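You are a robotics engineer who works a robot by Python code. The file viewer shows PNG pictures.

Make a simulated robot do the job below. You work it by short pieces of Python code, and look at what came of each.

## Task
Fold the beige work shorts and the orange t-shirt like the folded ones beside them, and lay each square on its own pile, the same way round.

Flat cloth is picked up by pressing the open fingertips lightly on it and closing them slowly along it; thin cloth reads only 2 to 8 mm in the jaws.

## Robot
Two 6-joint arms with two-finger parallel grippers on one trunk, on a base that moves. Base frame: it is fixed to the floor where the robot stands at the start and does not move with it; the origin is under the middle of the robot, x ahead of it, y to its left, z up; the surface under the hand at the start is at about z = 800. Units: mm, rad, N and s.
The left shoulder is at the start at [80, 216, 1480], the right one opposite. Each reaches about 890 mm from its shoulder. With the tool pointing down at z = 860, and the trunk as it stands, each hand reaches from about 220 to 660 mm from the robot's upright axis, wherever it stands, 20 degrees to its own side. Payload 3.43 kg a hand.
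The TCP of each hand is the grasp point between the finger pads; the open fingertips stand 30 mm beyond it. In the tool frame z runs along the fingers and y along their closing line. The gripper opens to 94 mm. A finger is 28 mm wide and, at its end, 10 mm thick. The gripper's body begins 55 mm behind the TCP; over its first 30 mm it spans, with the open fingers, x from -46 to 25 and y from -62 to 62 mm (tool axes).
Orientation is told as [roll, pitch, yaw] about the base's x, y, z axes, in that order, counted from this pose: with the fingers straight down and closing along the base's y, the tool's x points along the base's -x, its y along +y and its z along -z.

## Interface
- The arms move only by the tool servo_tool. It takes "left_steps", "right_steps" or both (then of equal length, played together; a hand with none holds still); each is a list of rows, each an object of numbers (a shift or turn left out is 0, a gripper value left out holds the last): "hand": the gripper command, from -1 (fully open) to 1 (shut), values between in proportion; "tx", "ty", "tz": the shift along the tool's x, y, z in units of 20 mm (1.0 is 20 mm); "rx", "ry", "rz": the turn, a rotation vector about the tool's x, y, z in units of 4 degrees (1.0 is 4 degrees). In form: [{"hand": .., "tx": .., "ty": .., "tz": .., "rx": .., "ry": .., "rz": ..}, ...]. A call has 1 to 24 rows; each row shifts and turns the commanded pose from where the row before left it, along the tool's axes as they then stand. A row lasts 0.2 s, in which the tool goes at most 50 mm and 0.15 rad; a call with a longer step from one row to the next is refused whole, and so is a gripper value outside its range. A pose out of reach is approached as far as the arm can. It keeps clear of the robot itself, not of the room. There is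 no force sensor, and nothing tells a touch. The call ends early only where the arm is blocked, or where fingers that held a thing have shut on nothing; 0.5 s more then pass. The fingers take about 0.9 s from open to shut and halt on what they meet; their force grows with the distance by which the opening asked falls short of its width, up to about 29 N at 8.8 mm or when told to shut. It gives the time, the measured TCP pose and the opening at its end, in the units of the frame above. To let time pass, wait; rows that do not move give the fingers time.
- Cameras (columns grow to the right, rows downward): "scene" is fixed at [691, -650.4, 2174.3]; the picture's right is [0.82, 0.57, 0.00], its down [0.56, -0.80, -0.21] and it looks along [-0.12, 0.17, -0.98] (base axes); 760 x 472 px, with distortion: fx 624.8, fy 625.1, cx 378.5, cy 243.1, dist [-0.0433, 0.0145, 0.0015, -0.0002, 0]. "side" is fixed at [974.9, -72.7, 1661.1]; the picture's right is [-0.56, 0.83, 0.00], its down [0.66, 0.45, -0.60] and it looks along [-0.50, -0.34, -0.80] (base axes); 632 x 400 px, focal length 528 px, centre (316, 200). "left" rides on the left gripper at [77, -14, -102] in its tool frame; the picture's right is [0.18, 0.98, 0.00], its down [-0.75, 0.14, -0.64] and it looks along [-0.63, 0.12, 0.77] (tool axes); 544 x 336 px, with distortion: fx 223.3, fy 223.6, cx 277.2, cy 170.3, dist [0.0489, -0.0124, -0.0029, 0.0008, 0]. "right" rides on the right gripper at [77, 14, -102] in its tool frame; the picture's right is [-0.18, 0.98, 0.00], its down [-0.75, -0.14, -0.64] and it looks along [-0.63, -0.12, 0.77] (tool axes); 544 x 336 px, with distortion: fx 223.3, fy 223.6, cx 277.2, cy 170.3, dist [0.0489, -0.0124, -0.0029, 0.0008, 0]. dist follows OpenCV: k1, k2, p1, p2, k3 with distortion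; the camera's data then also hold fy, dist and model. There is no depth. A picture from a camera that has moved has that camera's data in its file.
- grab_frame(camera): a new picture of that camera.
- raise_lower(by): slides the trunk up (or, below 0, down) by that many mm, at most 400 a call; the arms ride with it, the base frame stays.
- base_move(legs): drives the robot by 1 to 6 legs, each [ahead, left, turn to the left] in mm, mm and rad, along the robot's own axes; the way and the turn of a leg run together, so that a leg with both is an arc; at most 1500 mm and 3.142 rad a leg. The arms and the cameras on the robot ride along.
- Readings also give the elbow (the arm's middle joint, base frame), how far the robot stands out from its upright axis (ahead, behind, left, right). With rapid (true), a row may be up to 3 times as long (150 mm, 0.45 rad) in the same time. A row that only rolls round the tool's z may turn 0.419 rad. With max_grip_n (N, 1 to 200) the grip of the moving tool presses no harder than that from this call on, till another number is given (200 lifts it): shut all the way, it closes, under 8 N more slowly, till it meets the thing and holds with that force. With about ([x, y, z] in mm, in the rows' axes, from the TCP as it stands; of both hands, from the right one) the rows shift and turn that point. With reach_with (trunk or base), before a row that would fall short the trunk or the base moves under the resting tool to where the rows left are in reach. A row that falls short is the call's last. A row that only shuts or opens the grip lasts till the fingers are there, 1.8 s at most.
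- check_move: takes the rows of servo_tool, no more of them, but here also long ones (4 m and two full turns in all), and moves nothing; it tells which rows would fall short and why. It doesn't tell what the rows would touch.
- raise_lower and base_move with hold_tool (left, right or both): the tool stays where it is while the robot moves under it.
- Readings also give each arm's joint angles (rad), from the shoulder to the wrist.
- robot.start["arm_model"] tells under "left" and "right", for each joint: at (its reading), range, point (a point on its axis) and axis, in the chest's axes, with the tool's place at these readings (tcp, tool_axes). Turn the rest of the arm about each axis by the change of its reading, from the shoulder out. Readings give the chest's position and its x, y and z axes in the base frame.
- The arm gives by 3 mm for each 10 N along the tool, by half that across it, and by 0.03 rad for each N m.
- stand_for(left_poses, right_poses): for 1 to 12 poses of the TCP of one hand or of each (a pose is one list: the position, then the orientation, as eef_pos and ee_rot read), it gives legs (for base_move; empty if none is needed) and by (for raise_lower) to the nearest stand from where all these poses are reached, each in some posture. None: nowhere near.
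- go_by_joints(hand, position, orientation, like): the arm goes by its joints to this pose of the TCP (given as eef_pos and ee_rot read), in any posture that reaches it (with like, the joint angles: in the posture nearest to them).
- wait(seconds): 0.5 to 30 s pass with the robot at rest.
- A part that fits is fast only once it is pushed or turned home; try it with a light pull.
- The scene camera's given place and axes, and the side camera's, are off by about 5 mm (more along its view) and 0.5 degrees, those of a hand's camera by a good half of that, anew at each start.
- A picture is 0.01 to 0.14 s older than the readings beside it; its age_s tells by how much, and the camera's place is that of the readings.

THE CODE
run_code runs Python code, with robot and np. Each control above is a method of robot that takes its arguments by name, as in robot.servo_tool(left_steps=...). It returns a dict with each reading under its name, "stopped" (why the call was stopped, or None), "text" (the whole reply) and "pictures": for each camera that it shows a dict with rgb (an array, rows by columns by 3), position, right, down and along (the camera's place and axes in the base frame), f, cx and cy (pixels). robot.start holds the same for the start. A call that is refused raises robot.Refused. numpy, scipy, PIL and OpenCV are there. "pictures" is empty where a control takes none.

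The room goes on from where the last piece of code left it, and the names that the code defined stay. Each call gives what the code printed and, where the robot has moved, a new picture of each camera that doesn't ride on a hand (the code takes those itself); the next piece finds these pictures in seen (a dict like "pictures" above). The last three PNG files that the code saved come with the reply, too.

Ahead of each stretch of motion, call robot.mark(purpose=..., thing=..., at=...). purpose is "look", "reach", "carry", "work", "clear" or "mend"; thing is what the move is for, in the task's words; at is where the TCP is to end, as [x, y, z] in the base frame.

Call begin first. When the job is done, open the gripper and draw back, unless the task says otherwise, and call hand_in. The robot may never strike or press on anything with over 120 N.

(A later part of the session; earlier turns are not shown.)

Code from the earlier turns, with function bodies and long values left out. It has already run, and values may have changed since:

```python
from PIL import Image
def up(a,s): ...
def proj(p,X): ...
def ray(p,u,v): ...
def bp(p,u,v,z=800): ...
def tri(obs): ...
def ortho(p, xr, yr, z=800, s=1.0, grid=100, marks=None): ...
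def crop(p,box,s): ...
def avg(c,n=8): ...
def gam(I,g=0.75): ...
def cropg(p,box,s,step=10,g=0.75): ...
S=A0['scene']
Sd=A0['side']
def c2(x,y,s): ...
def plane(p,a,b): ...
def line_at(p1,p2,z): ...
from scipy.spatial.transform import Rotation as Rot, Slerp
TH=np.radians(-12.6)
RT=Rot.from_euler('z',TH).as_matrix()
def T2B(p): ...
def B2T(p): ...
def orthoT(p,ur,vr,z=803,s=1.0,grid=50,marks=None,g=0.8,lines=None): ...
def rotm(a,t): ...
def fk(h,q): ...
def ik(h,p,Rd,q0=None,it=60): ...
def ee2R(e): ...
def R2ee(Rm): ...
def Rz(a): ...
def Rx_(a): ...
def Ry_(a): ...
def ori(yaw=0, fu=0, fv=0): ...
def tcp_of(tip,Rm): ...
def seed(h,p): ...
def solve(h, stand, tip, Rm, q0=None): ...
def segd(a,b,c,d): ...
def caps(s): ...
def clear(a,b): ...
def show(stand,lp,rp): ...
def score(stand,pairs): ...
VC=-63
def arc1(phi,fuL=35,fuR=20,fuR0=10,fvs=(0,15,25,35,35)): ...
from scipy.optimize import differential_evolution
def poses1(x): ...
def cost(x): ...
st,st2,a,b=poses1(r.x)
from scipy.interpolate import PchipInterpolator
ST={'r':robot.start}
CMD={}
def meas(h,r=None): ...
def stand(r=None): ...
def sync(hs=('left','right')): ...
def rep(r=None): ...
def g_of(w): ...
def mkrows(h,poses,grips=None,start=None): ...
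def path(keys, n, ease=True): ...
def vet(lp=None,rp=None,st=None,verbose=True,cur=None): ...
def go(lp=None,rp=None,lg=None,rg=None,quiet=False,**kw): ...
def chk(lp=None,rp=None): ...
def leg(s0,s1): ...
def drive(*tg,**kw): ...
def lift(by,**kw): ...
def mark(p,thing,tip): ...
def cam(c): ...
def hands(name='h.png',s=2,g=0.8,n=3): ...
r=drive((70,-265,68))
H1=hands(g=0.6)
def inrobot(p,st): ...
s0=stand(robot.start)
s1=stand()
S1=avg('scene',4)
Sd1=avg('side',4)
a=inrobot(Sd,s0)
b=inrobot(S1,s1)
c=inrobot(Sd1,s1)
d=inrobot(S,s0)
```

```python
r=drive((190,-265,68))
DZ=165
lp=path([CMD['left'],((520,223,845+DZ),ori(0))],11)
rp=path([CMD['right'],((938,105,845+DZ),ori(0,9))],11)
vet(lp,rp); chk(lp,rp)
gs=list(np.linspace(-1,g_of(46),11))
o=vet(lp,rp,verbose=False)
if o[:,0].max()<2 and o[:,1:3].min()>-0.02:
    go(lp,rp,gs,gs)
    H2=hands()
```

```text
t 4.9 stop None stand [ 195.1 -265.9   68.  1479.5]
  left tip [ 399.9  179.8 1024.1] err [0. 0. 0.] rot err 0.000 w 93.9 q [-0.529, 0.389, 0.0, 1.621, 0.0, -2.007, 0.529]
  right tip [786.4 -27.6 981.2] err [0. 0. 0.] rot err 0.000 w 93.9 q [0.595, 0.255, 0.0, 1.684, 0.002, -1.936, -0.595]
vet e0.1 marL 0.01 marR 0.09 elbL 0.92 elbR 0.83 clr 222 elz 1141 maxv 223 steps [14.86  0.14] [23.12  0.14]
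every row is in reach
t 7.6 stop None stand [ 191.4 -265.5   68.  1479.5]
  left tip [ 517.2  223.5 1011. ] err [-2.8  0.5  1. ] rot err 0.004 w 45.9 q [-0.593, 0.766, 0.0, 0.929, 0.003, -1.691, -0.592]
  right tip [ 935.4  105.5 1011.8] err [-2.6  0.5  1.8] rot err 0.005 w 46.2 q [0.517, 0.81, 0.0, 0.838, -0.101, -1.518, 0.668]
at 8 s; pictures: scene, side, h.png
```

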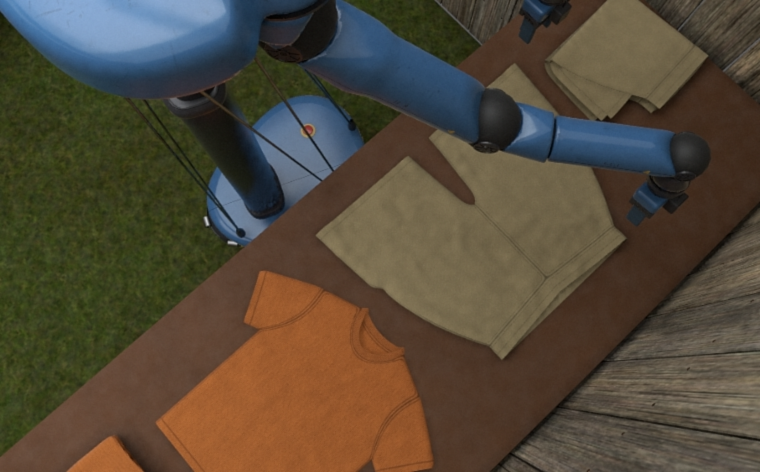

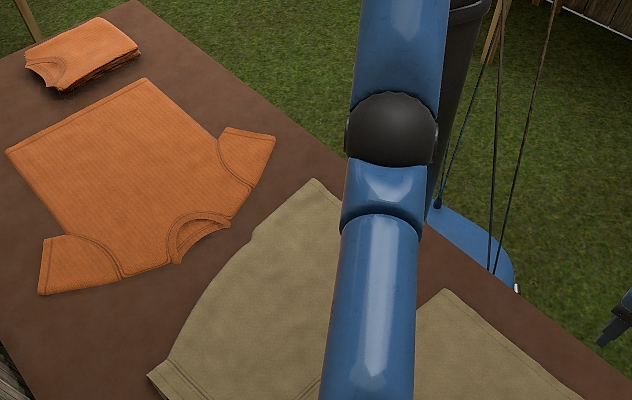

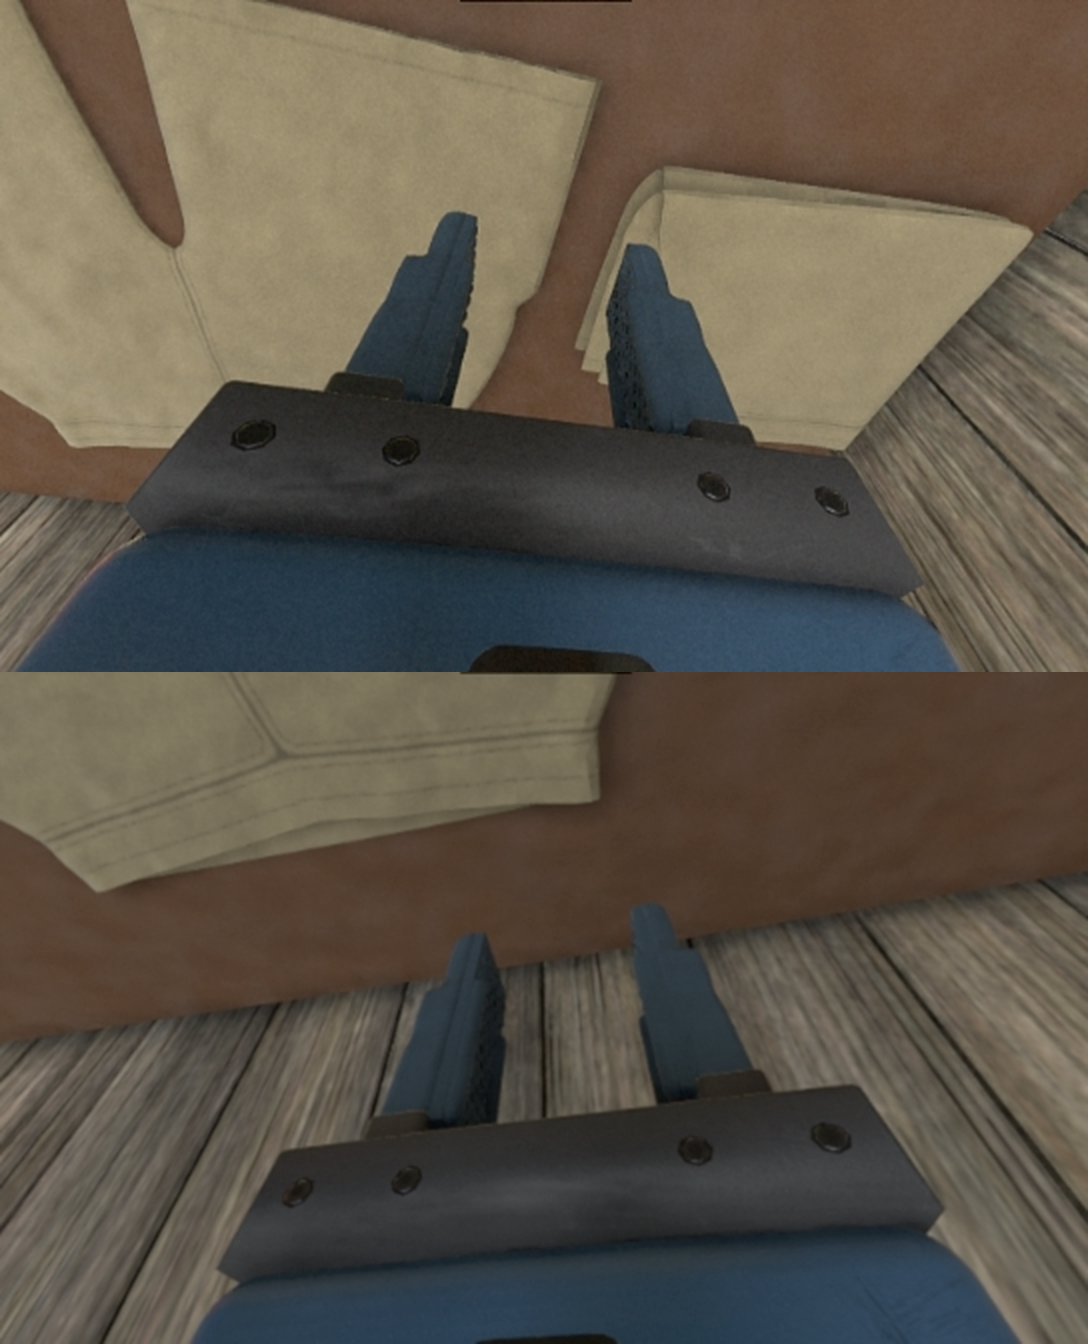

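```python
r=lift(-165)
H3=hands()
a=orthoT(H3[0],(450,620),(130,330),z=803,s=4,grid=20); b=orthoT(H3[1],(850,1020),(0,200),z=803,s=4,grid=20)
Image.fromarray(np.hstack([np.array(a),np.array(b)])).save('a.png')
a=orthoT(H2[0],(450,620),(130,330),z=803,s=4,grid=20); b=orthoT(H2[1],(850,1020),(0,200),z=803,s=4,grid=20)
Image.fromarray(np.hstack([np.array(a),np.array(b)])).save('b.png')
```

```text
t 10.2 stop None stand [ 191.1 -265.9   68.  1315.1]
  left tip [517.  223.1 847.1] err [0. 0. 0.] rot err 0.000 w 45.9 q [-0.593, 0.764, 0.0, 0.932, 0.003, -1.693, -0.59]
  right tip [935.6 104.7 847.9] err [0. 0. 0.] rot err 0.000 w 46.2 q [0.518, 0.812, 0.0, 0.836, -0.099, -1.52, 0.665]
at 10 s; pictures: scene, side, h.png, a.png, b.png
```

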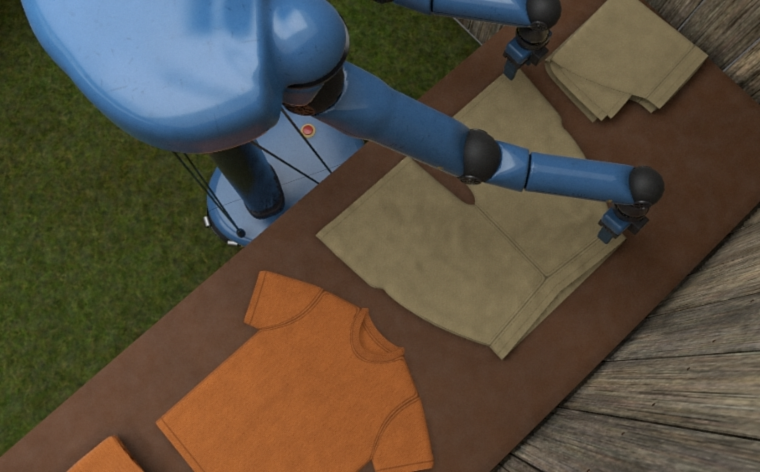

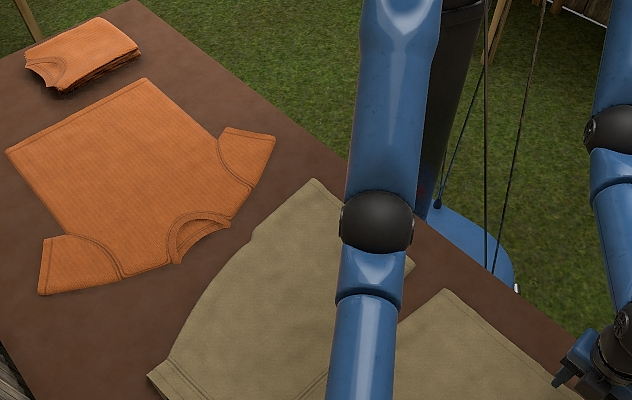

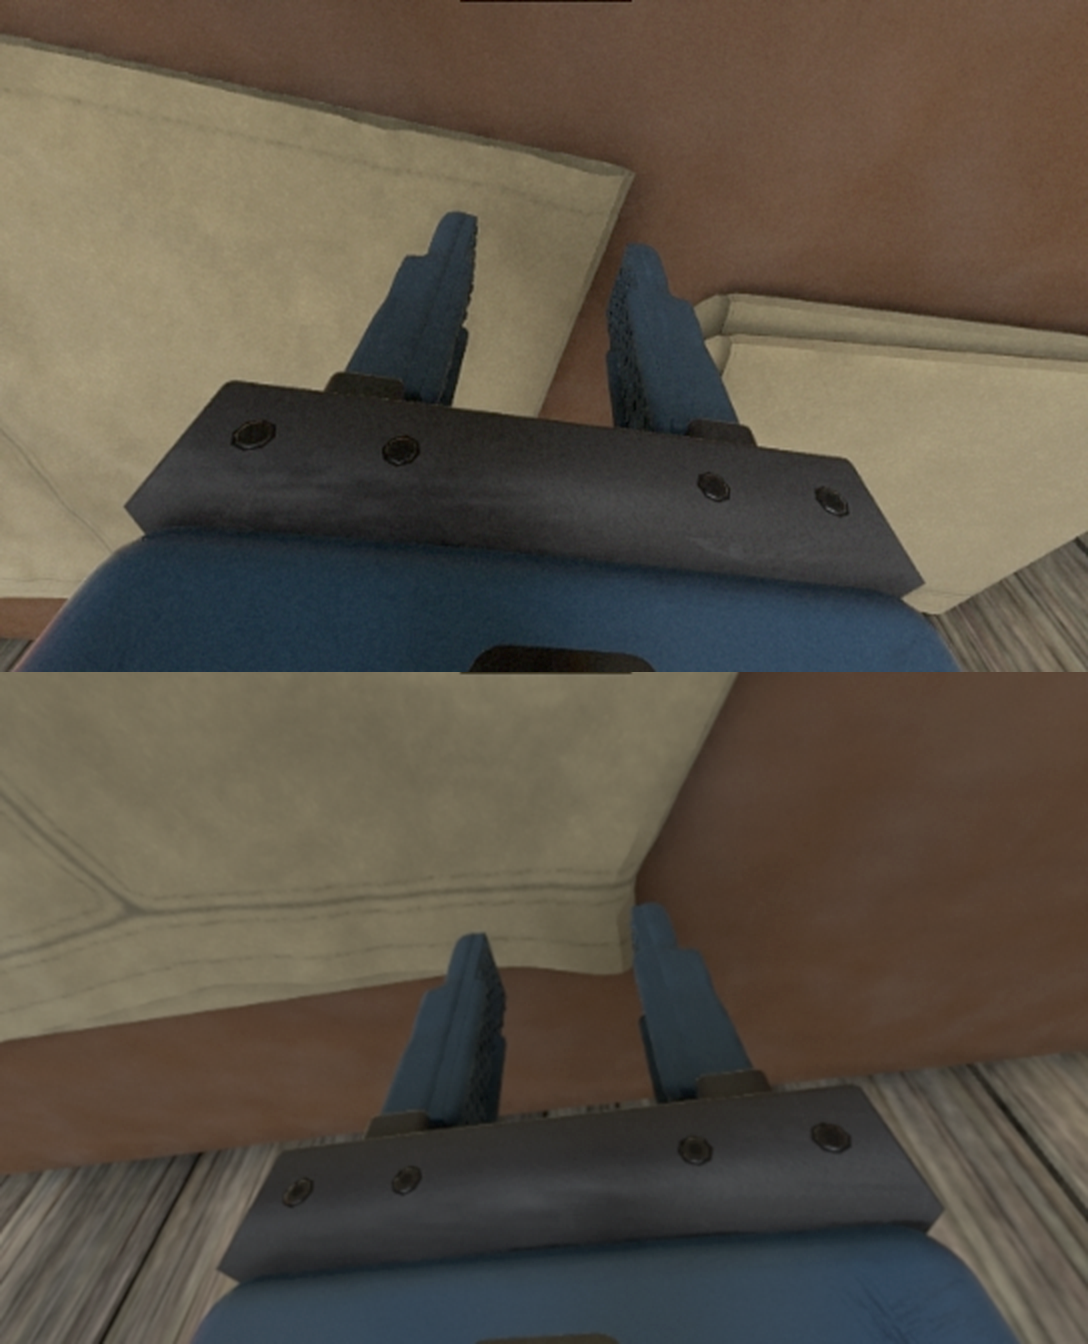

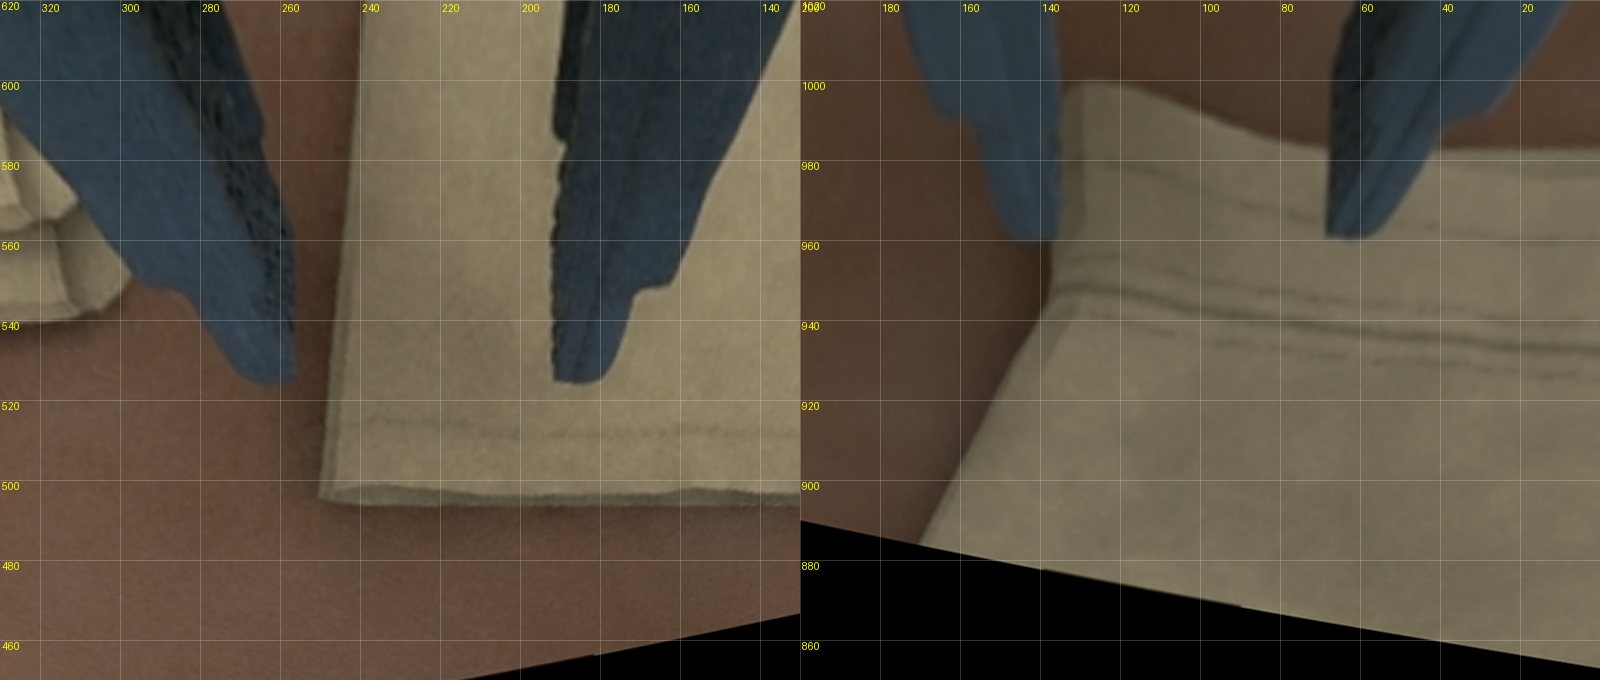

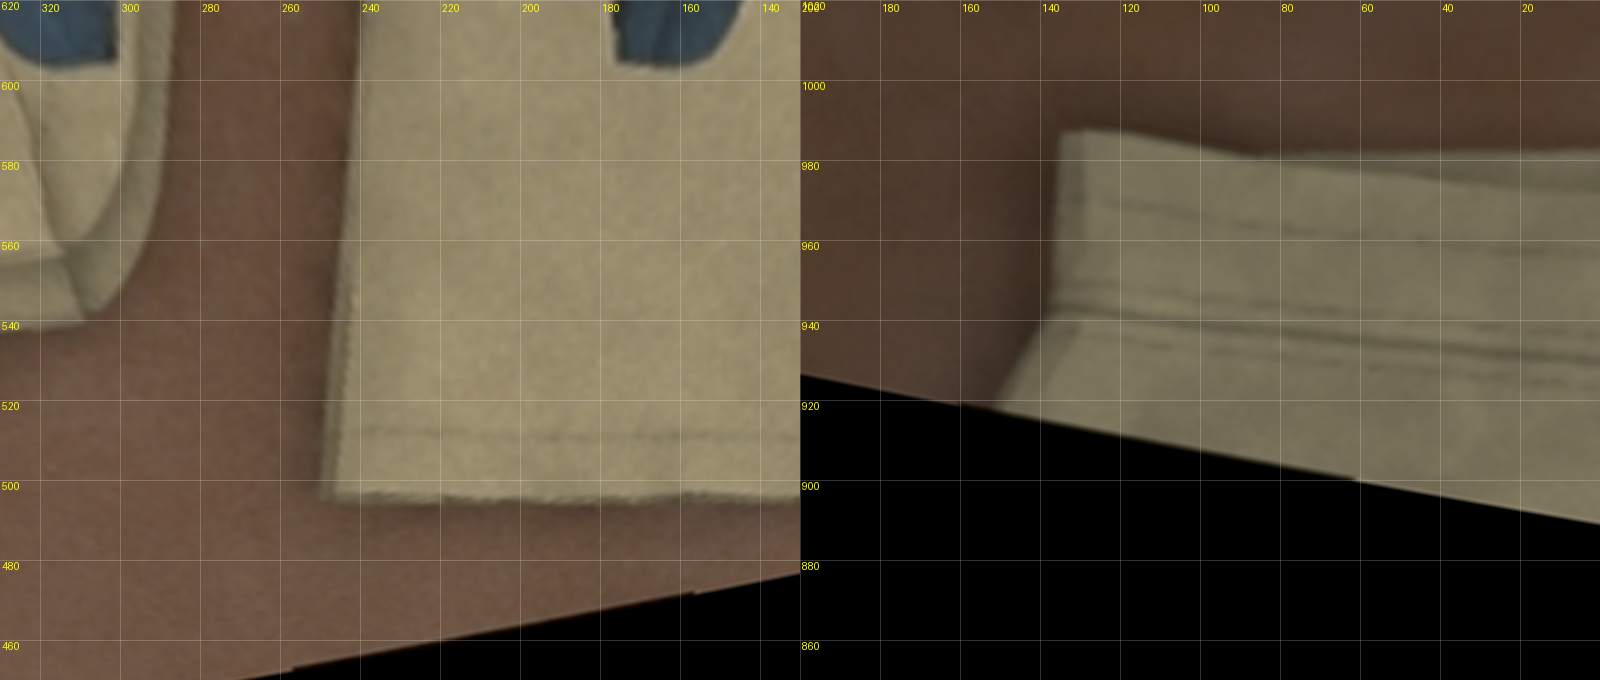

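```python
COR={'left':np.array([-2.7,2.8,0]),'right':np.array([3.3,-2.0,0])}
def fixcam(p,h,r=None):
    r=r or ST['r']; q=dict(p); q['position']=p['position']+ee2R(r[h+'_ee_rot'])@COR[h]; return q
def hands(name='h.png',s=2,g=0.8,n=3):
    a,b=fixcam(avg('left',n),'left'),fixcam(avg('right',n),'right')
    gam(Image.fromarray(np.vstack([np.array(up(a['rgb'],s)),np.array(up(b['rgb'],s))])),g).save(name); return a,b
H2=(fixcam(H2[0],'left'),fixcam(H2[1],'right')); H3=(fixcam(H3[0],'left'),fixcam(H3[1],'right'))
OL,OR=ori(0),ori(0,9)
go(path([CMD['left'],((520,222,806),OL)],5),path([CMD['right'],((938,116,825),OR),((938,117,808),OR)],5))
go([((520,222,803),OL)],[((938,117,805),OR)])
go([((520,222,801),OL)],[((938,117,803),OR)])
```

```text
t 11.5 stop None stand [ 191.4 -265.5   68.  1315.1]
  left tip [520.5 221.9 805.5] err [ 0.5 -0.1 -0.5] rot err 0.006 w 45.9 q [-0.599, 0.789, 0.0, 0.757, 0.003, -1.545, -0.595]
  right tip [938.2 117.4 807.1] err [ 0.2  0.4 -0.9] rot err 0.008 w 46.2 q [0.504, 0.911, 0.0, 0.513, -0.106, -1.302, 0.712]
t 12.1 stop None stand [ 190.6 -266.    68.  1315.1]
  left tip [520.3 221.7 802.8] err [ 0.3 -0.3 -0.2] rot err 0.007 w 45.9 q [-0.599, 0.792, 0.0, 0.74, 0.003, -1.531, -0.595]
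  right tip [938.2 117.3 805.4] err [0.2 0.3 0.4] rot err 0.009 w 45.9 q [0.504, 0.923, 0.0, 0.48, -0.108, -1.281, 0.714]
t 12.6 stop None stand [ 190.3 -266.4   68.  1315.2]
  left tip [520.3 221.7 802.1] err [ 0.3 -0.3  1.1] rot err 0.008 w 45.9 q [-0.597, 0.796, 0.0, 0.731, 0.005, -1.525, -0.595]
  right tip [938.3 117.3 805.2] err [0.3 0.3 2.2] rot err 0.009 w 45.9 q [0.504, 0.925, 0.0, 0.476, -0.11, -1.278, 0.714]
at 13 s; pictures: scene, side
```

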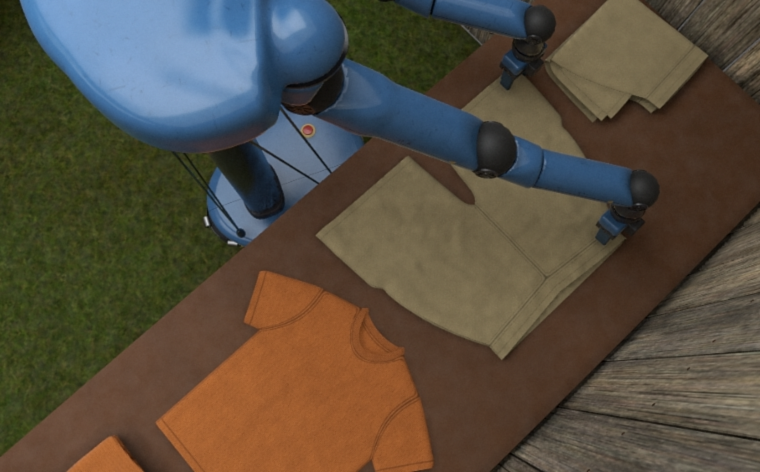

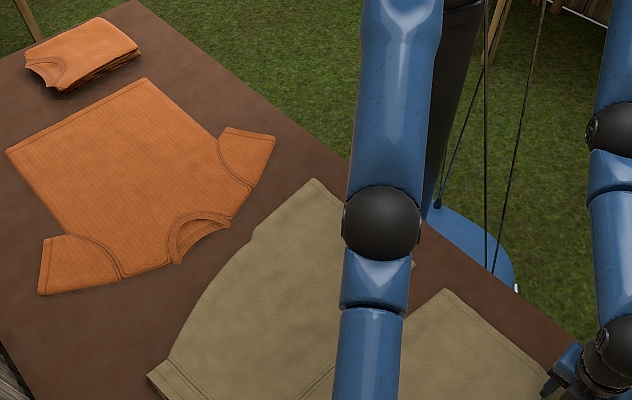

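```python
hands('a.png')
ws=[40,34,28,22,16,10,0,0]
lp=[((520,222-(46-max(w,4))/2*0.8,801),OL) for w in ws]
rp=[((938,117-(46-max(w,4))/2*0.8,804),OR) for w in ws]
gs=[g_of(w) for w in ws]
go(lp,rp,gs,gs)
H4=hands()
```

```text
t 14.4 stop None stand [ 190.2 -265.9   68.1 1315.1]
  left tip [520.4 205.6 802.5] err [0.4 0.4 1.5] rot err 0.005 w 6.3 q [-0.623, 0.75, 0.0, 0.817, -0.002, -1.567, -0.569]
  right tip [937.  102.6 806.7] err [-1.   2.4  2.7] rot err 0.005 w 6.6 q [0.524, 0.85, 0.0, 0.63, -0.101, -1.361, 0.684]
at 14 s; pictures: scene, side, a.png, h.png
```

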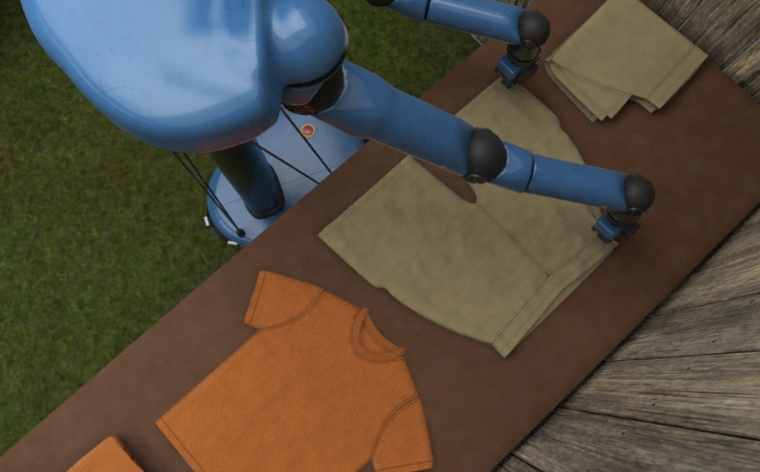

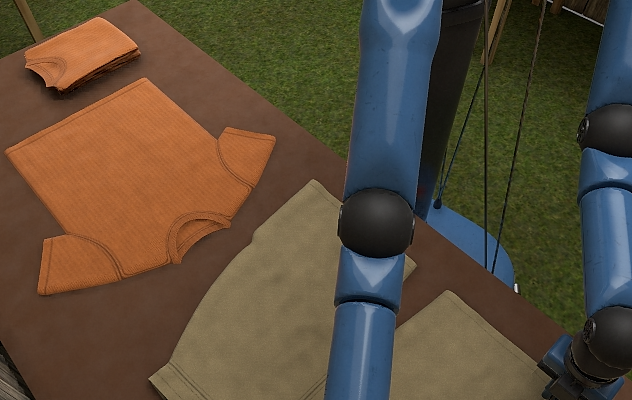

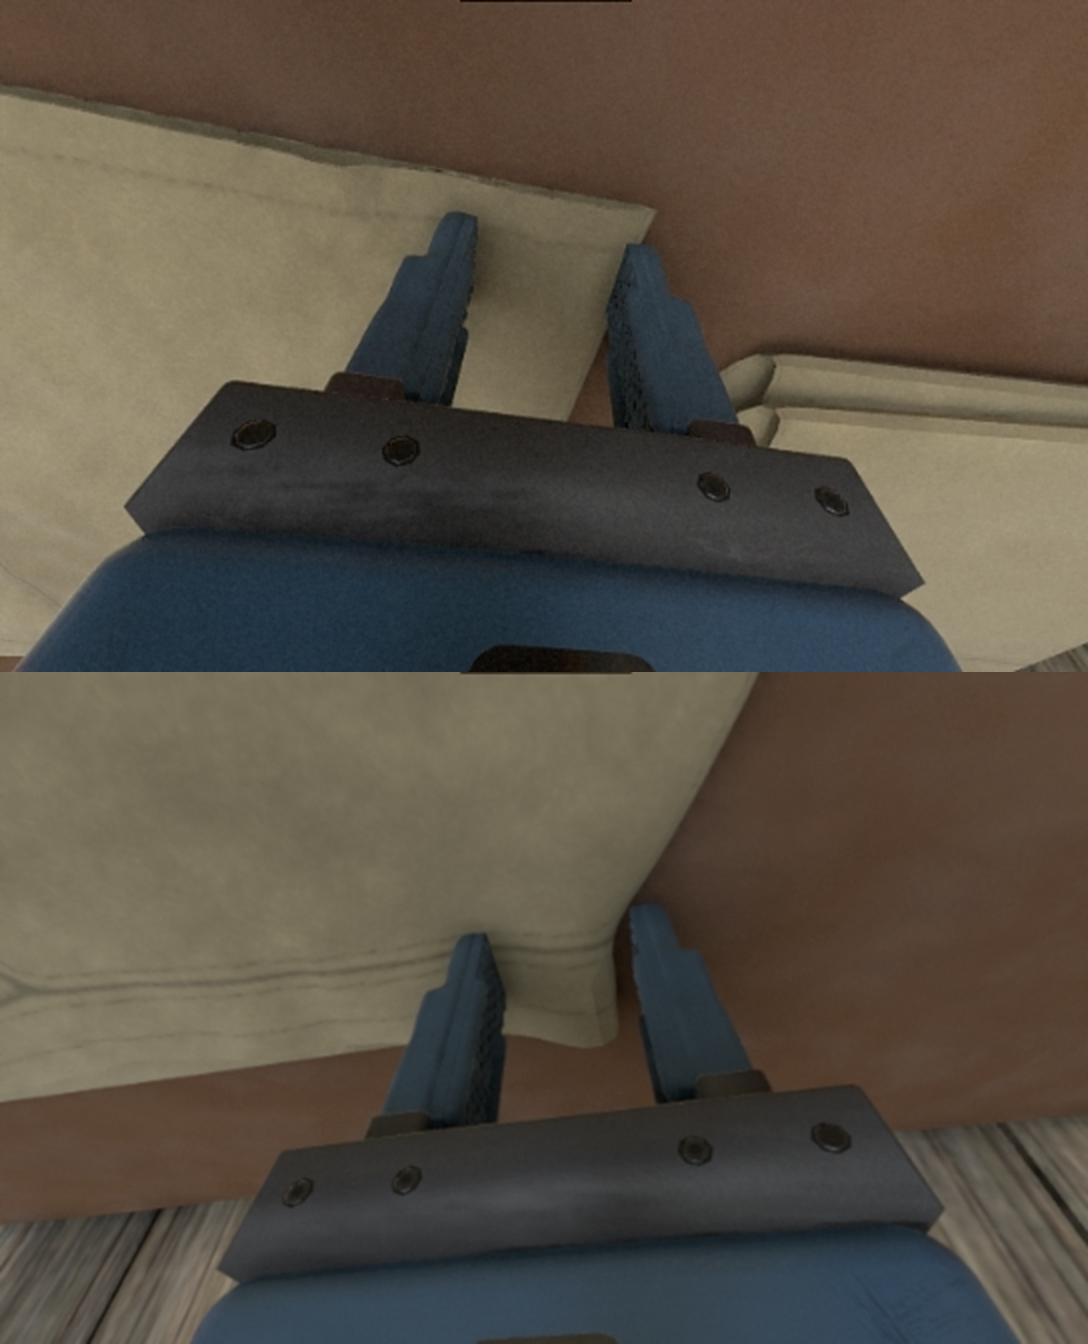

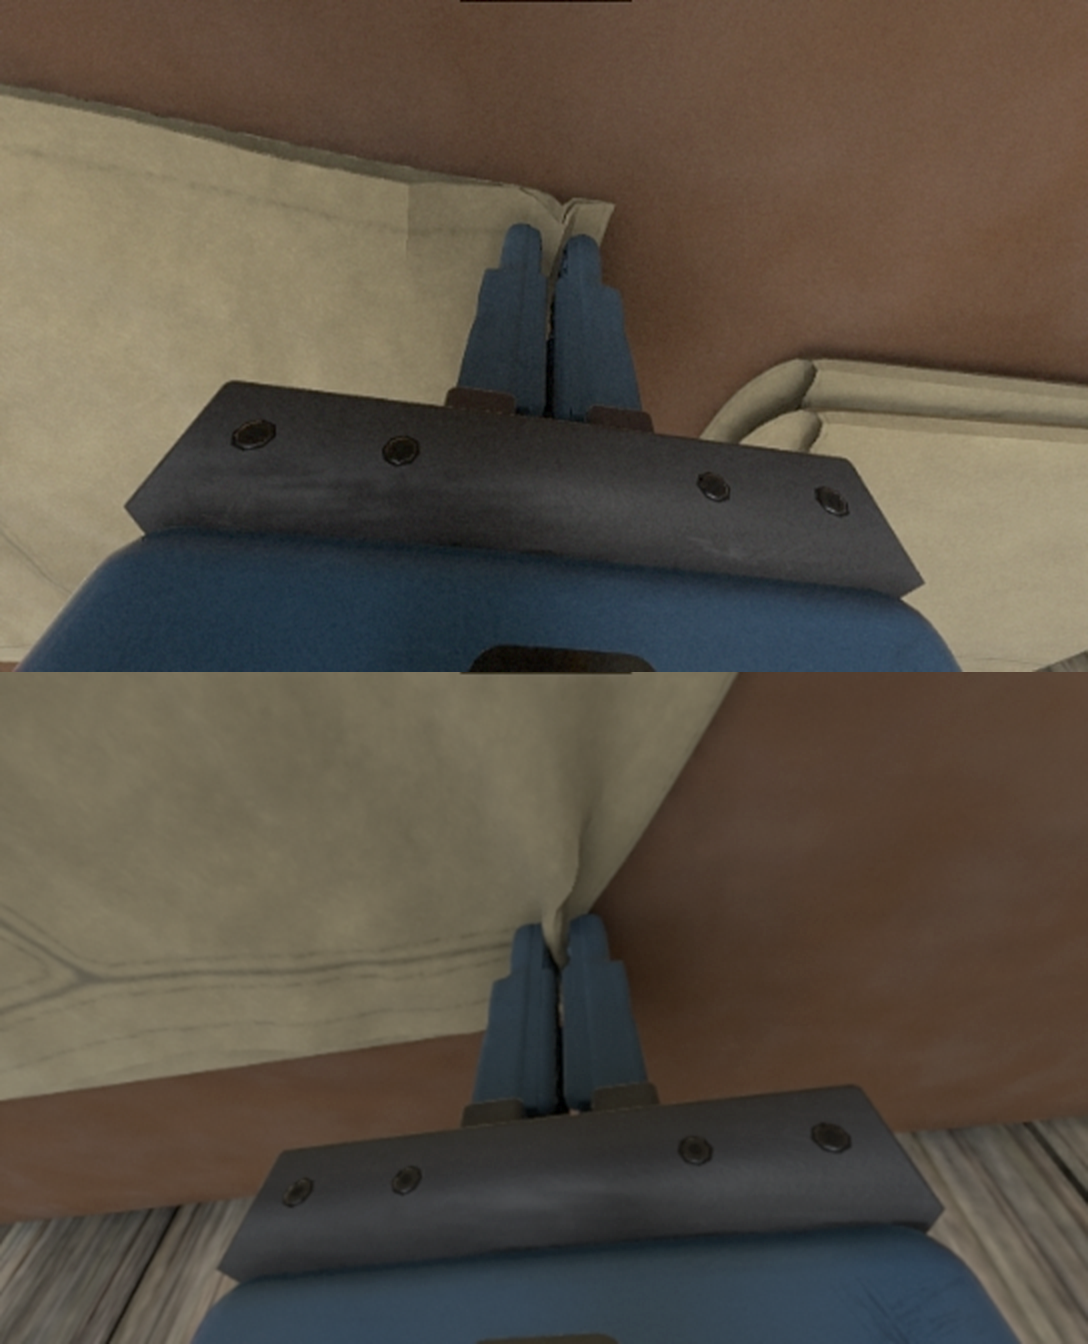

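```python
VC=-59
st=stand(); st2=(st[0],st[1]-245,st[2],st[3])
for fu in (15,20,25,30):
  for fv in (0,10,20):
    print(fu,fv,show(st,((520,VC+125,995),ori(0,fu,fv)),((936,VC+125,897),ori(0,9,fv))))
for fuL,fvL,fuR,fvR in [(10,30,5,35),(20,30,5,35),(10,40,5,45),(20,40,5,45),(0,30,0,30)]:
    print(fuL,fvL,fuR,fvR,show(st2,((520,-315,815),ori(0,fuL,fvL)),((938,-212,815),ori(0,fuR,fvR))))
print(show(st2,((520,VC-205,930),ori(0,25,25)),((937,VC-138,865),ori(0,8,28))))
```

```text
15 0 L e0 q[-0.8   0.55  1.8   0.11 -2.1  -0.31] m-0.09 elz1026 | R e0 q[ 0.57  0.74  1.12 -0.09 -1.73  0.59] m0.27 elz1073 | clr 100
15 10 L e0 q[-0.88  0.52  1.85 -0.09 -2.06 -0.38] m-0.05 elz1018 | R e0 q[ 0.63  0.67  1.25  0.06 -1.69  0.58] m0.32 elz1053 | clr 100
15 20 L e0 q[-0.96  0.48  1.88 -0.29 -1.99 -0.44] m0.01 elz1010 | R e0 q[ 0.69  0.6   1.33  0.22 -1.62  0.57] m0.39 elz1037 | clr 99
20 0 L e0 q[-0.79  0.5   1.86  0.15 -2.04 -0.31] m-0.03 elz1015 | R e0 q[ 0.57  0.74  1.12 -0.09 -1.73  0.59] m0.27 elz1073 | clr 106
20 10 L e0 q[-0.87  0.47  1.91 -0.05 -1.99 -0.38] m0.01 elz1008 | R e0 q[ 0.63  0.67  1.25  0.06 -1.69  0.58] m0.32 elz1053 | clr 105
20 20 L e0 q[-0.95  0.43  1.94 -0.25 -1.93 -0.44] m0.08 elz1001 | R e0 q[ 0.69  0.6   1.33  0.22 -1.62  0.57] m0.39 elz1037 | clr 103
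25 0 L e0 q[-0.77  0.45  1.92  0.19 -1.96 -0.31] m0.04 elz1005 | R e0 q[ 0.57  0.74  1.12 -0.09 -1.73  0.59] m0.27 elz1073 | clr 112
25 10 L e0 q[-0.85  0.42  1.97 -0.01 -1.92 -0.38] m0.09 elz999 | R e0 q[ 0.63  0.67  1.25  0.06 -1.69  0.58] m0.32 elz1053 | clr 110
25 20 L e0 q[-0.93  0.38  2.   -0.2  -1.85 -0.44] m0.16 elz992 | R e0 q[ 0.69  0.6   1.33  0.22 -1.62  0.57] m0.39 elz1037 | clr 109
30 0 L e0 q[-0.75  0.4   1.98  0.22 -1.88 -0.31] m0.12 elz996 | R e0 q[ 0.57  0.74  1.12 -0.09 -1.73  0.59] m0.27 elz1073 | clr 117
30 10 L e0 q[-0.83  0.36  2.02  0.03 -1.84 -0.38] m0.17 elz990 | R e0 q[ 0.63  0.67  1.25  0.06 -1.69  0.58] m0.32 elz1053 | clr 115
30 20 L e0 q[-0.91  0.32  2.05 -0.15 -1.77 -0.45] m0.24 elz983 | R e0 q[ 0.69  0.6   1.33  0.22 -1.62  0.57] m0.39 elz1037 | clr 114
10 30 5 35 L e0 q[-1.35  0.31  1.48 -0.54 -1.67  0.03] m0.34 elz982 | R e0 q[ 0.86  0.5   1.16  0.55 -1.38  0.33] m0.63 elz1015 | clr 5
20 30 5 35 L e0 q[-1.35  0.2   1.61 -0.55 -1.51  0.02] m0.50 elz967 | R e0 q[ 0.86  0.5   1.16  0.55 -1.38  0.33] m0.63 elz1015 | clr 44
10 40 5 45 L e0 q[-1.42  0.33  1.38 -0.72 -1.65  0.08] m0.35 elz984 | R e0 q[ 0.91  0.47  1.12  0.74 -1.31  0.22] m0.70 elz1010 | clr 8
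20 40 5 45 L e0 q[-1.42  0.21  1.52 -0.73 -1.5   0.07] m0.44 elz969 | R e0 q[ 0.91  0.47  1.12  0.74 -1.31  0.22] m0.70 elz1010 | clr 46
0 30 0 30 L e0 q[-1.34  0.44  1.3  -0.53 -1.79  0.05] m0.22 elz1002 | R e0 q[ 0.84  0.59  1.05  0.49 -1.46  0.34] m0.55 elz1034 | clr -9
L e0 q[-1.18  0.23  1.95 -0.39 -1.69 -0.25] m0.31 elz971 | R e0 q[ 0.78  0.52  1.32  0.38 -1.51  0.49] m0.50 elz1020 | clr 47
at 14 s; pictures: none, as the robot has not moved
```

```python
st2=(st[0],st[1]-265,st[2],st[3])
for fuL,fvL,fuR,fvR in [(15,30,5,35),(20,30,5,35),(20,30,15,40),(15,25,15,45)]:
    print(fuL,fvL,fuR,fvR,show(st2,((520,-315,815),ori(0,fuL,fvL)),((938,-212,815),ori(0,fuR,fvR))))
mark('work','beige work shorts',(520,-315,815))
lp=path([CMD['left'],((520,VC+240,880),ori(0,8,3)),((521,VC+195,948),ori(0,16,10)),((522,VC+140,985),ori(0,22,18))],12)
rp=path([CMD['right'],((938,VC+156,835),ori(0,9,3)),((937,VC+146,865),ori(0,9,10)),((936,VC+133,887),ori(0,9,18))],12)
vet(lp,rp); print([round(float(np.linalg.norm(a[0]-b[0]))) for a,b in zip(lp,rp)])
go(lp,rp)
H5=hands()
```

```text
15 30 5 35 L e0 q[-1.31  0.25  1.56 -0.54 -1.57 -0.02] m0.43 elz973 | R e0 q[ 0.82  0.53  1.12  0.54 -1.34  0.35] m0.66 elz1020 | clr 32
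20 30 5 35 L e0 q[-1.3   0.19  1.62 -0.53 -1.49 -0.02] m0.52 elz967 | R e0 q[ 0.82  0.53  1.12  0.54 -1.34  0.35] m0.66 elz1020 | clr 52
20 30 15 40 L e0 q[-1.3   0.19  1.62 -0.53 -1.49 -0.02] m0.52 elz967 | R e0 q[ 0.81  0.39  1.28  0.55 -1.17  0.38] m0.84 elz994 | clr 21
15 25 15 45 L e0 q[-1.27  0.25  1.59 -0.44 -1.58 -0.04] m0.42 elz973 | R e0 q[ 0.84  0.37  1.26  0.66 -1.13  0.32] m0.88 elz991 | clr 9
vet e0.2 marL 0.13 marR 0.41 elbL 0.91 elbR 0.67 clr 115 elz 998 maxv 201 steps [27.56  0.06] [10.7   0.04]
[430, 430, 429, 429, 429, 428, 427, 427, 426, 426, 426, 425]
t 17.2 stop None stand [ 191.5 -266.    68.  1315.1]
  left tip [522.1  80.3 984. ] err [ 0.1 -0.7 -1. ] rot err 0.007 w 6.0 q [-0.895, 0.407, 0.0, 1.936, -0.176, -1.871, -0.452]
  right tip [935.9  73.7 885.5] err [-0.1 -0.3 -1.5] rot err 0.007 w 6.3 q [0.667, 0.616, 0.0, 1.278, 0.188, -1.604, 0.581]
at 17 s; pictures: scene, side, h.png
```

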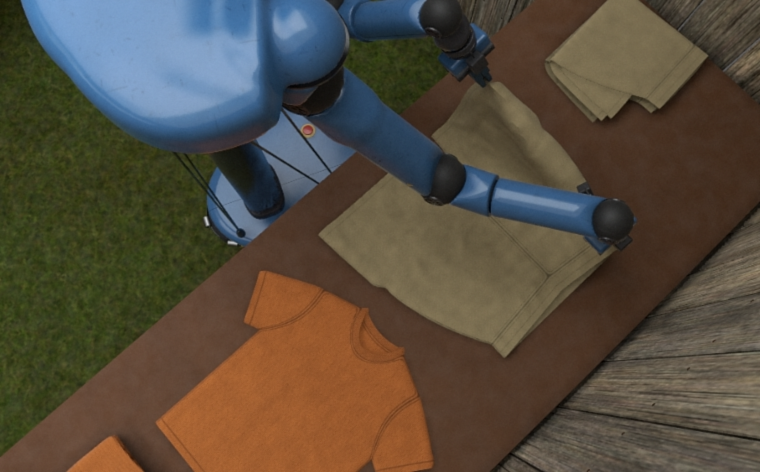

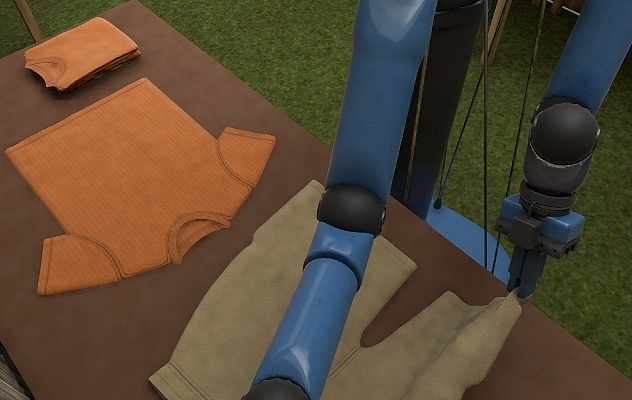

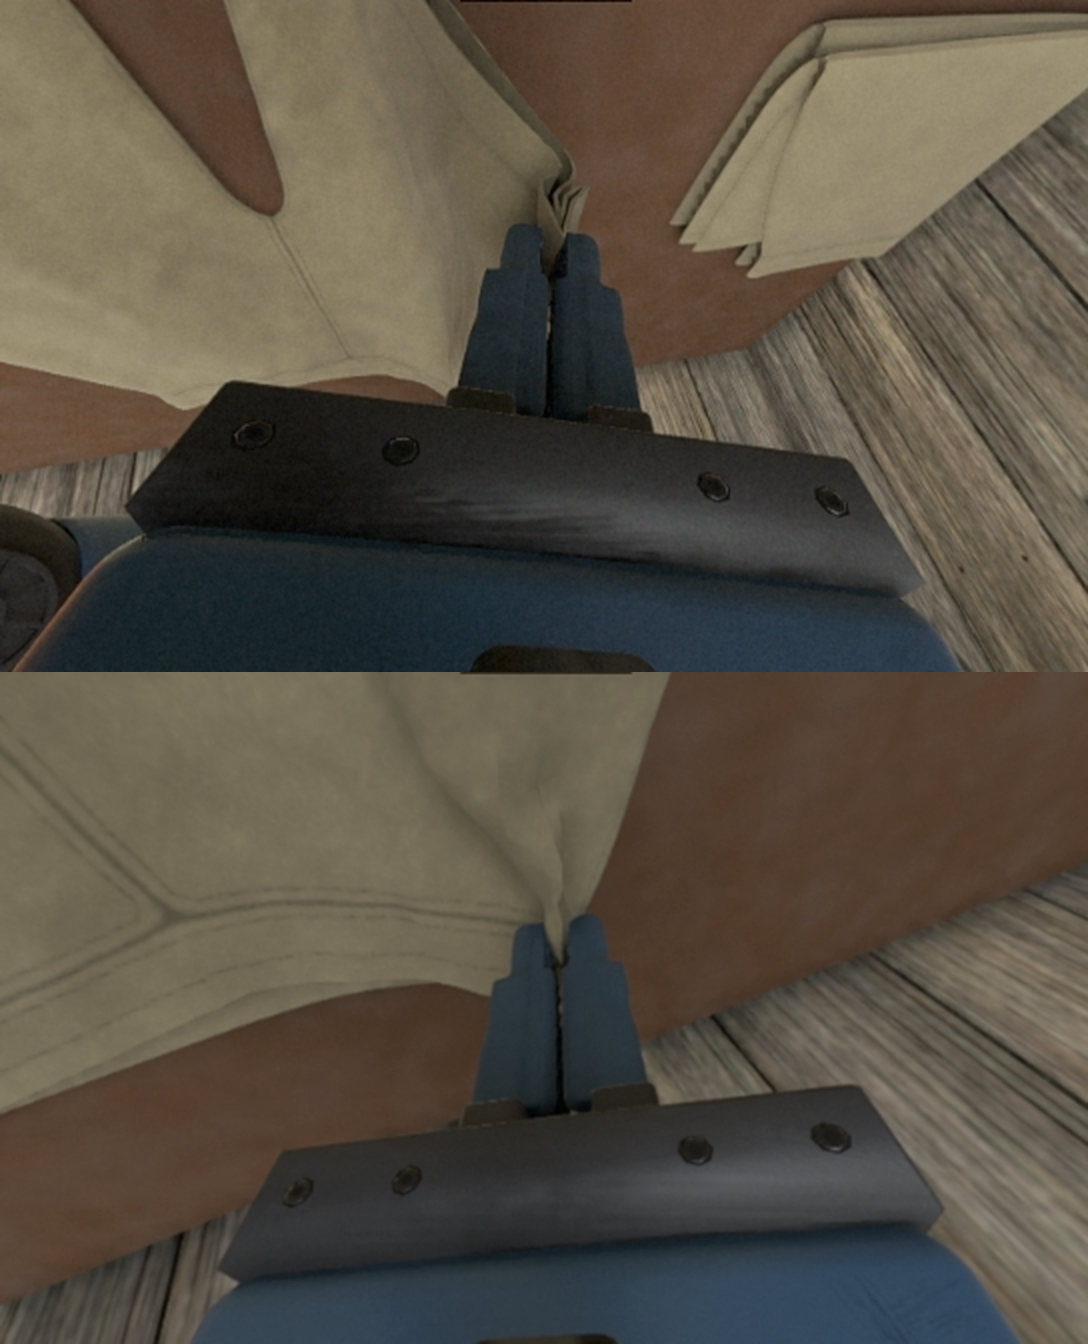

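```python
s=stand(); r=drive((s[0],s[1]-255,s[2]))
H6=hands()
S2=avg('scene',3); Sd2=avg('side',3)
orthoT(S2,(420,1050),(-450,300),s=1.5).save('a.png')
```

```text
t 19.9 stop None stand [ 190.3 -524.2   67.9 1315.1]
  left tip [ 521.6 -177.7  983.9] err [0. 0. 0.] rot err 0.000 w 6.0 q [-0.894, 0.405, 0.0, 1.934, -0.175, -1.869, -0.452]
  right tip [ 935.6 -185.3  886.2] err [0. 0. 0.] rot err 0.000 w 6.3 q [0.665, 0.618, 0.0, 1.278, 0.188, -1.604, 0.583]
at 20 s; pictures: scene, side, h.png, a.png
```

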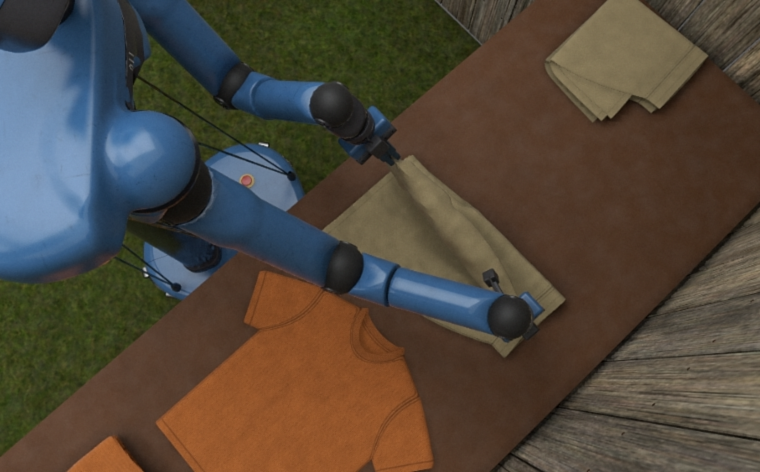

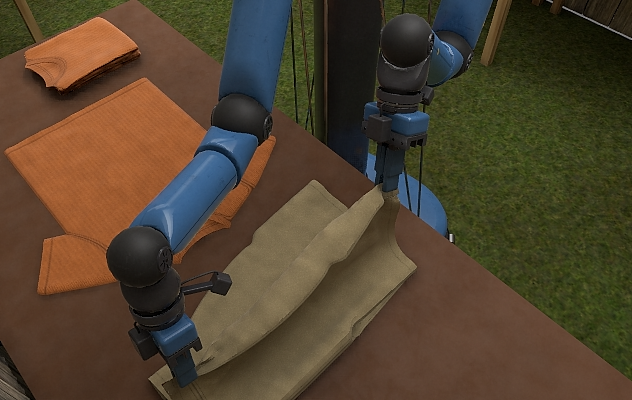

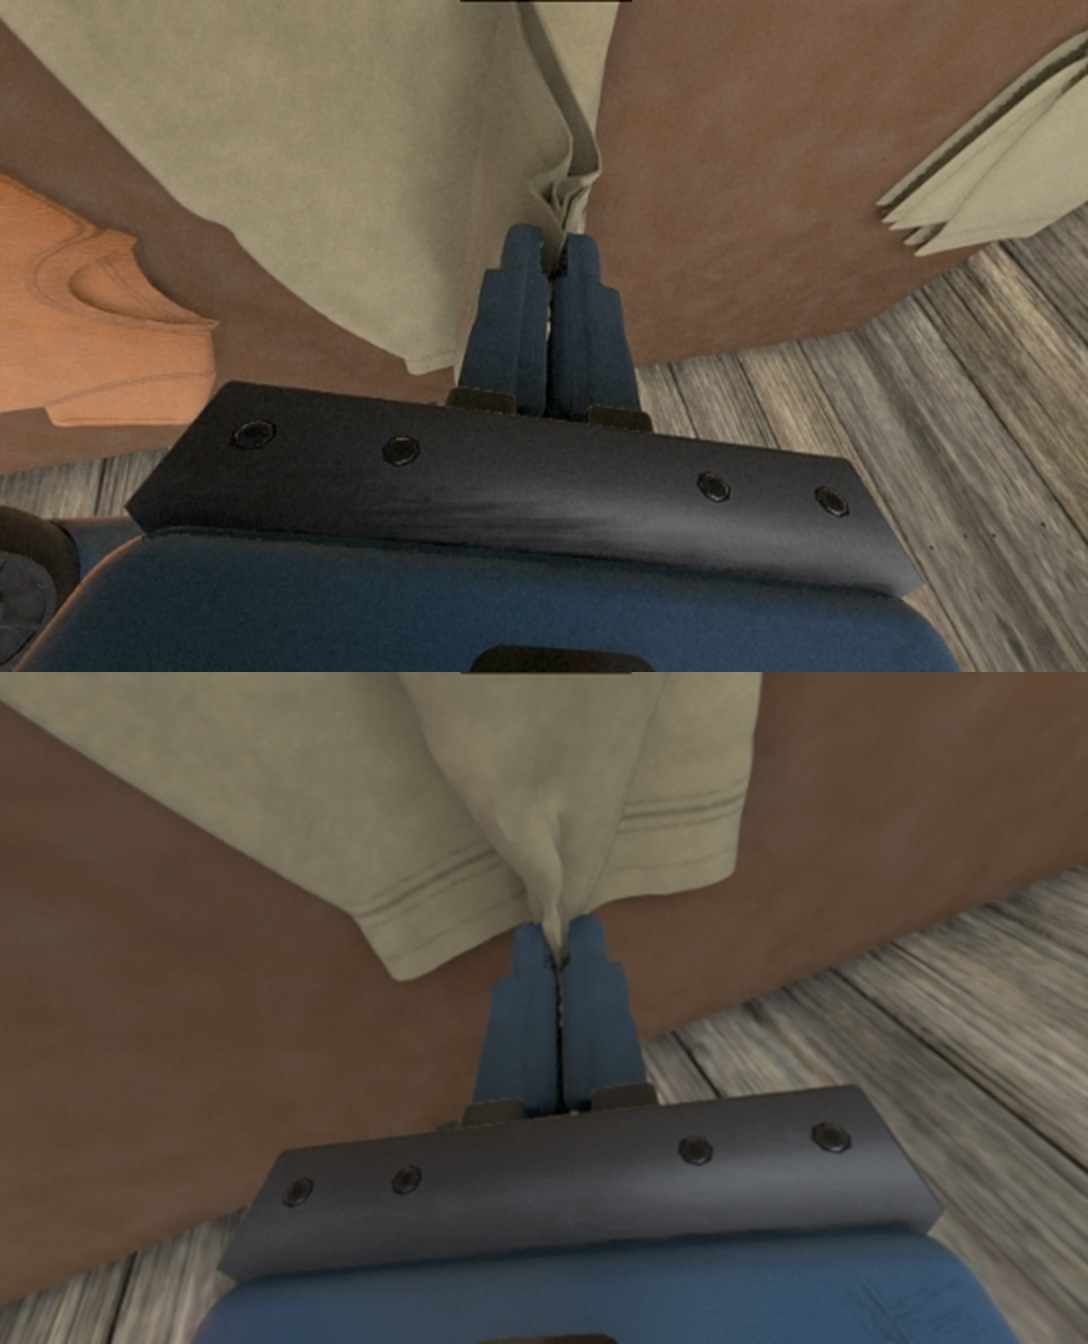

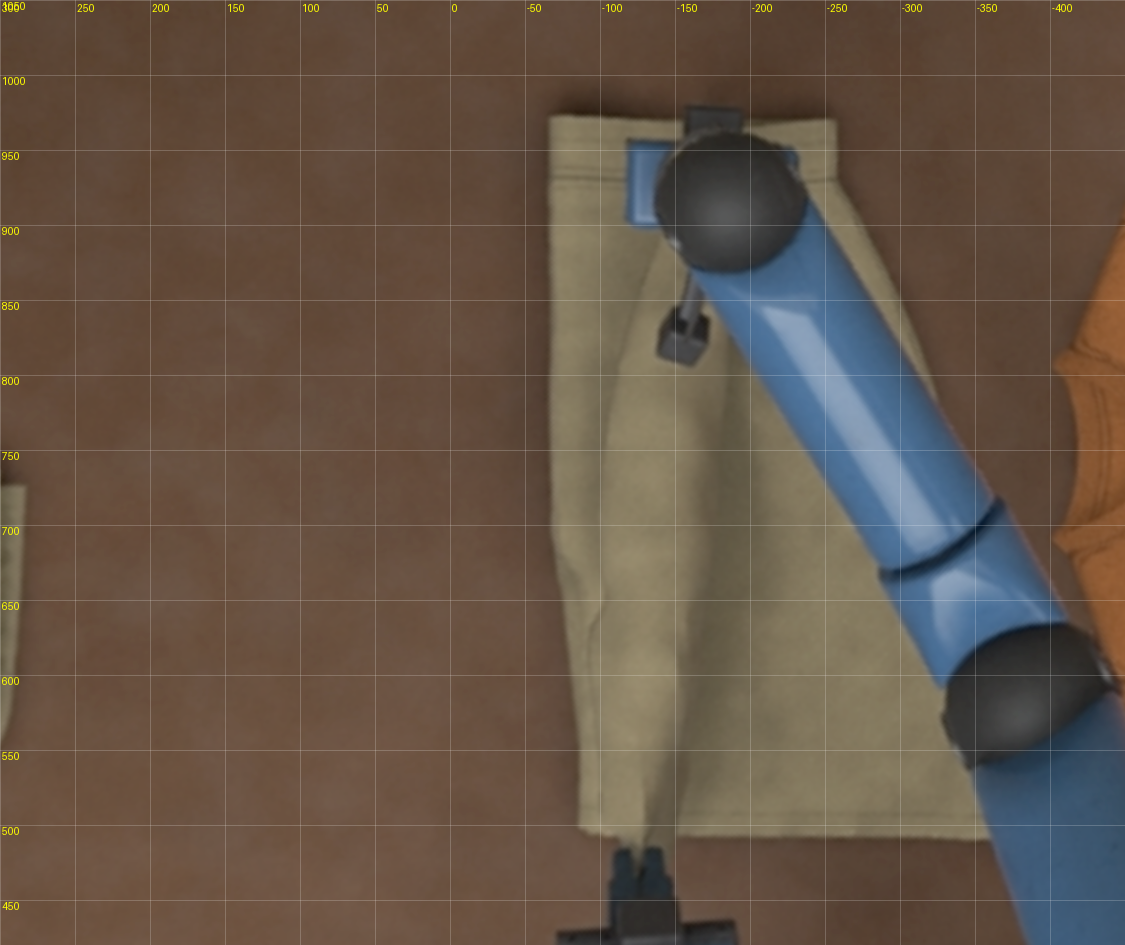

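```python
lp=path([CMD['left'],((521,-232,942),ori(0,23,24)),((520,-283,885),ori(0,22,32)),((520,-316,826),ori(0,20,40))],11)
rp=path([CMD['right'],((936,-196,868),ori(0,7,26)),((937,-206,848),ori(0,4,35)),((937,-213,828),ori(0,2,42))],11)
vet(lp,rp); chk(lp,rp); print([round(float(np.linalg.norm(a[0]-b[0]))) for a,b in zip(lp,rp)])
go(lp,rp)
H7=hands()
S2=avg('scene',3); Sd2=avg('side',3)
Image.fromarray(np.hstack([np.array(orthoT(p,(420,1050),(-450,50),s=1.5)) for p in (S2,Sd2)])).save('a.png')
```

```text
vet e0.1 marL 0.16 marR 0.42 elbL 1.57 elbR 1.10 clr 41 elz 967 maxv -257 steps [28.71  0.05] [9.32 0.06]
left hand would fall short: row 3, 4, 5, 6, 7, 8, 9, 10, 11 (row 3: the arm would meet the robot's body; short by 6.0 mm and 0.017 rad; no clear posture reaches the last pose from here; it does with the base -200.0 mm ahead and 0.0 to the left; with reach_with the robot looks for a place from which the rows are in reach)
[425, 424, 423, 423, 423, 425, 426, 427, 428, 429, 430]
t 21.5 stop None stand [ 190.2 -522.9   67.9 1315.1]
  left tip [ 521.3 -209.   960.5] err [  1.3 107.  134.5] rot err 0.328 w 6.0 q [-0.993, 0.333, 0.0, 1.946, -0.267, -1.799, -0.394]
  right tip [ 935.5 -191.2  874. ] err [-1.5 21.8 46. ] rot err 0.342 w 6.3 q [0.716, 0.579, 0.0, 1.286, 0.293, -1.553, 0.539]
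at 22 s; pictures: scene, side, h.png, a.png
```

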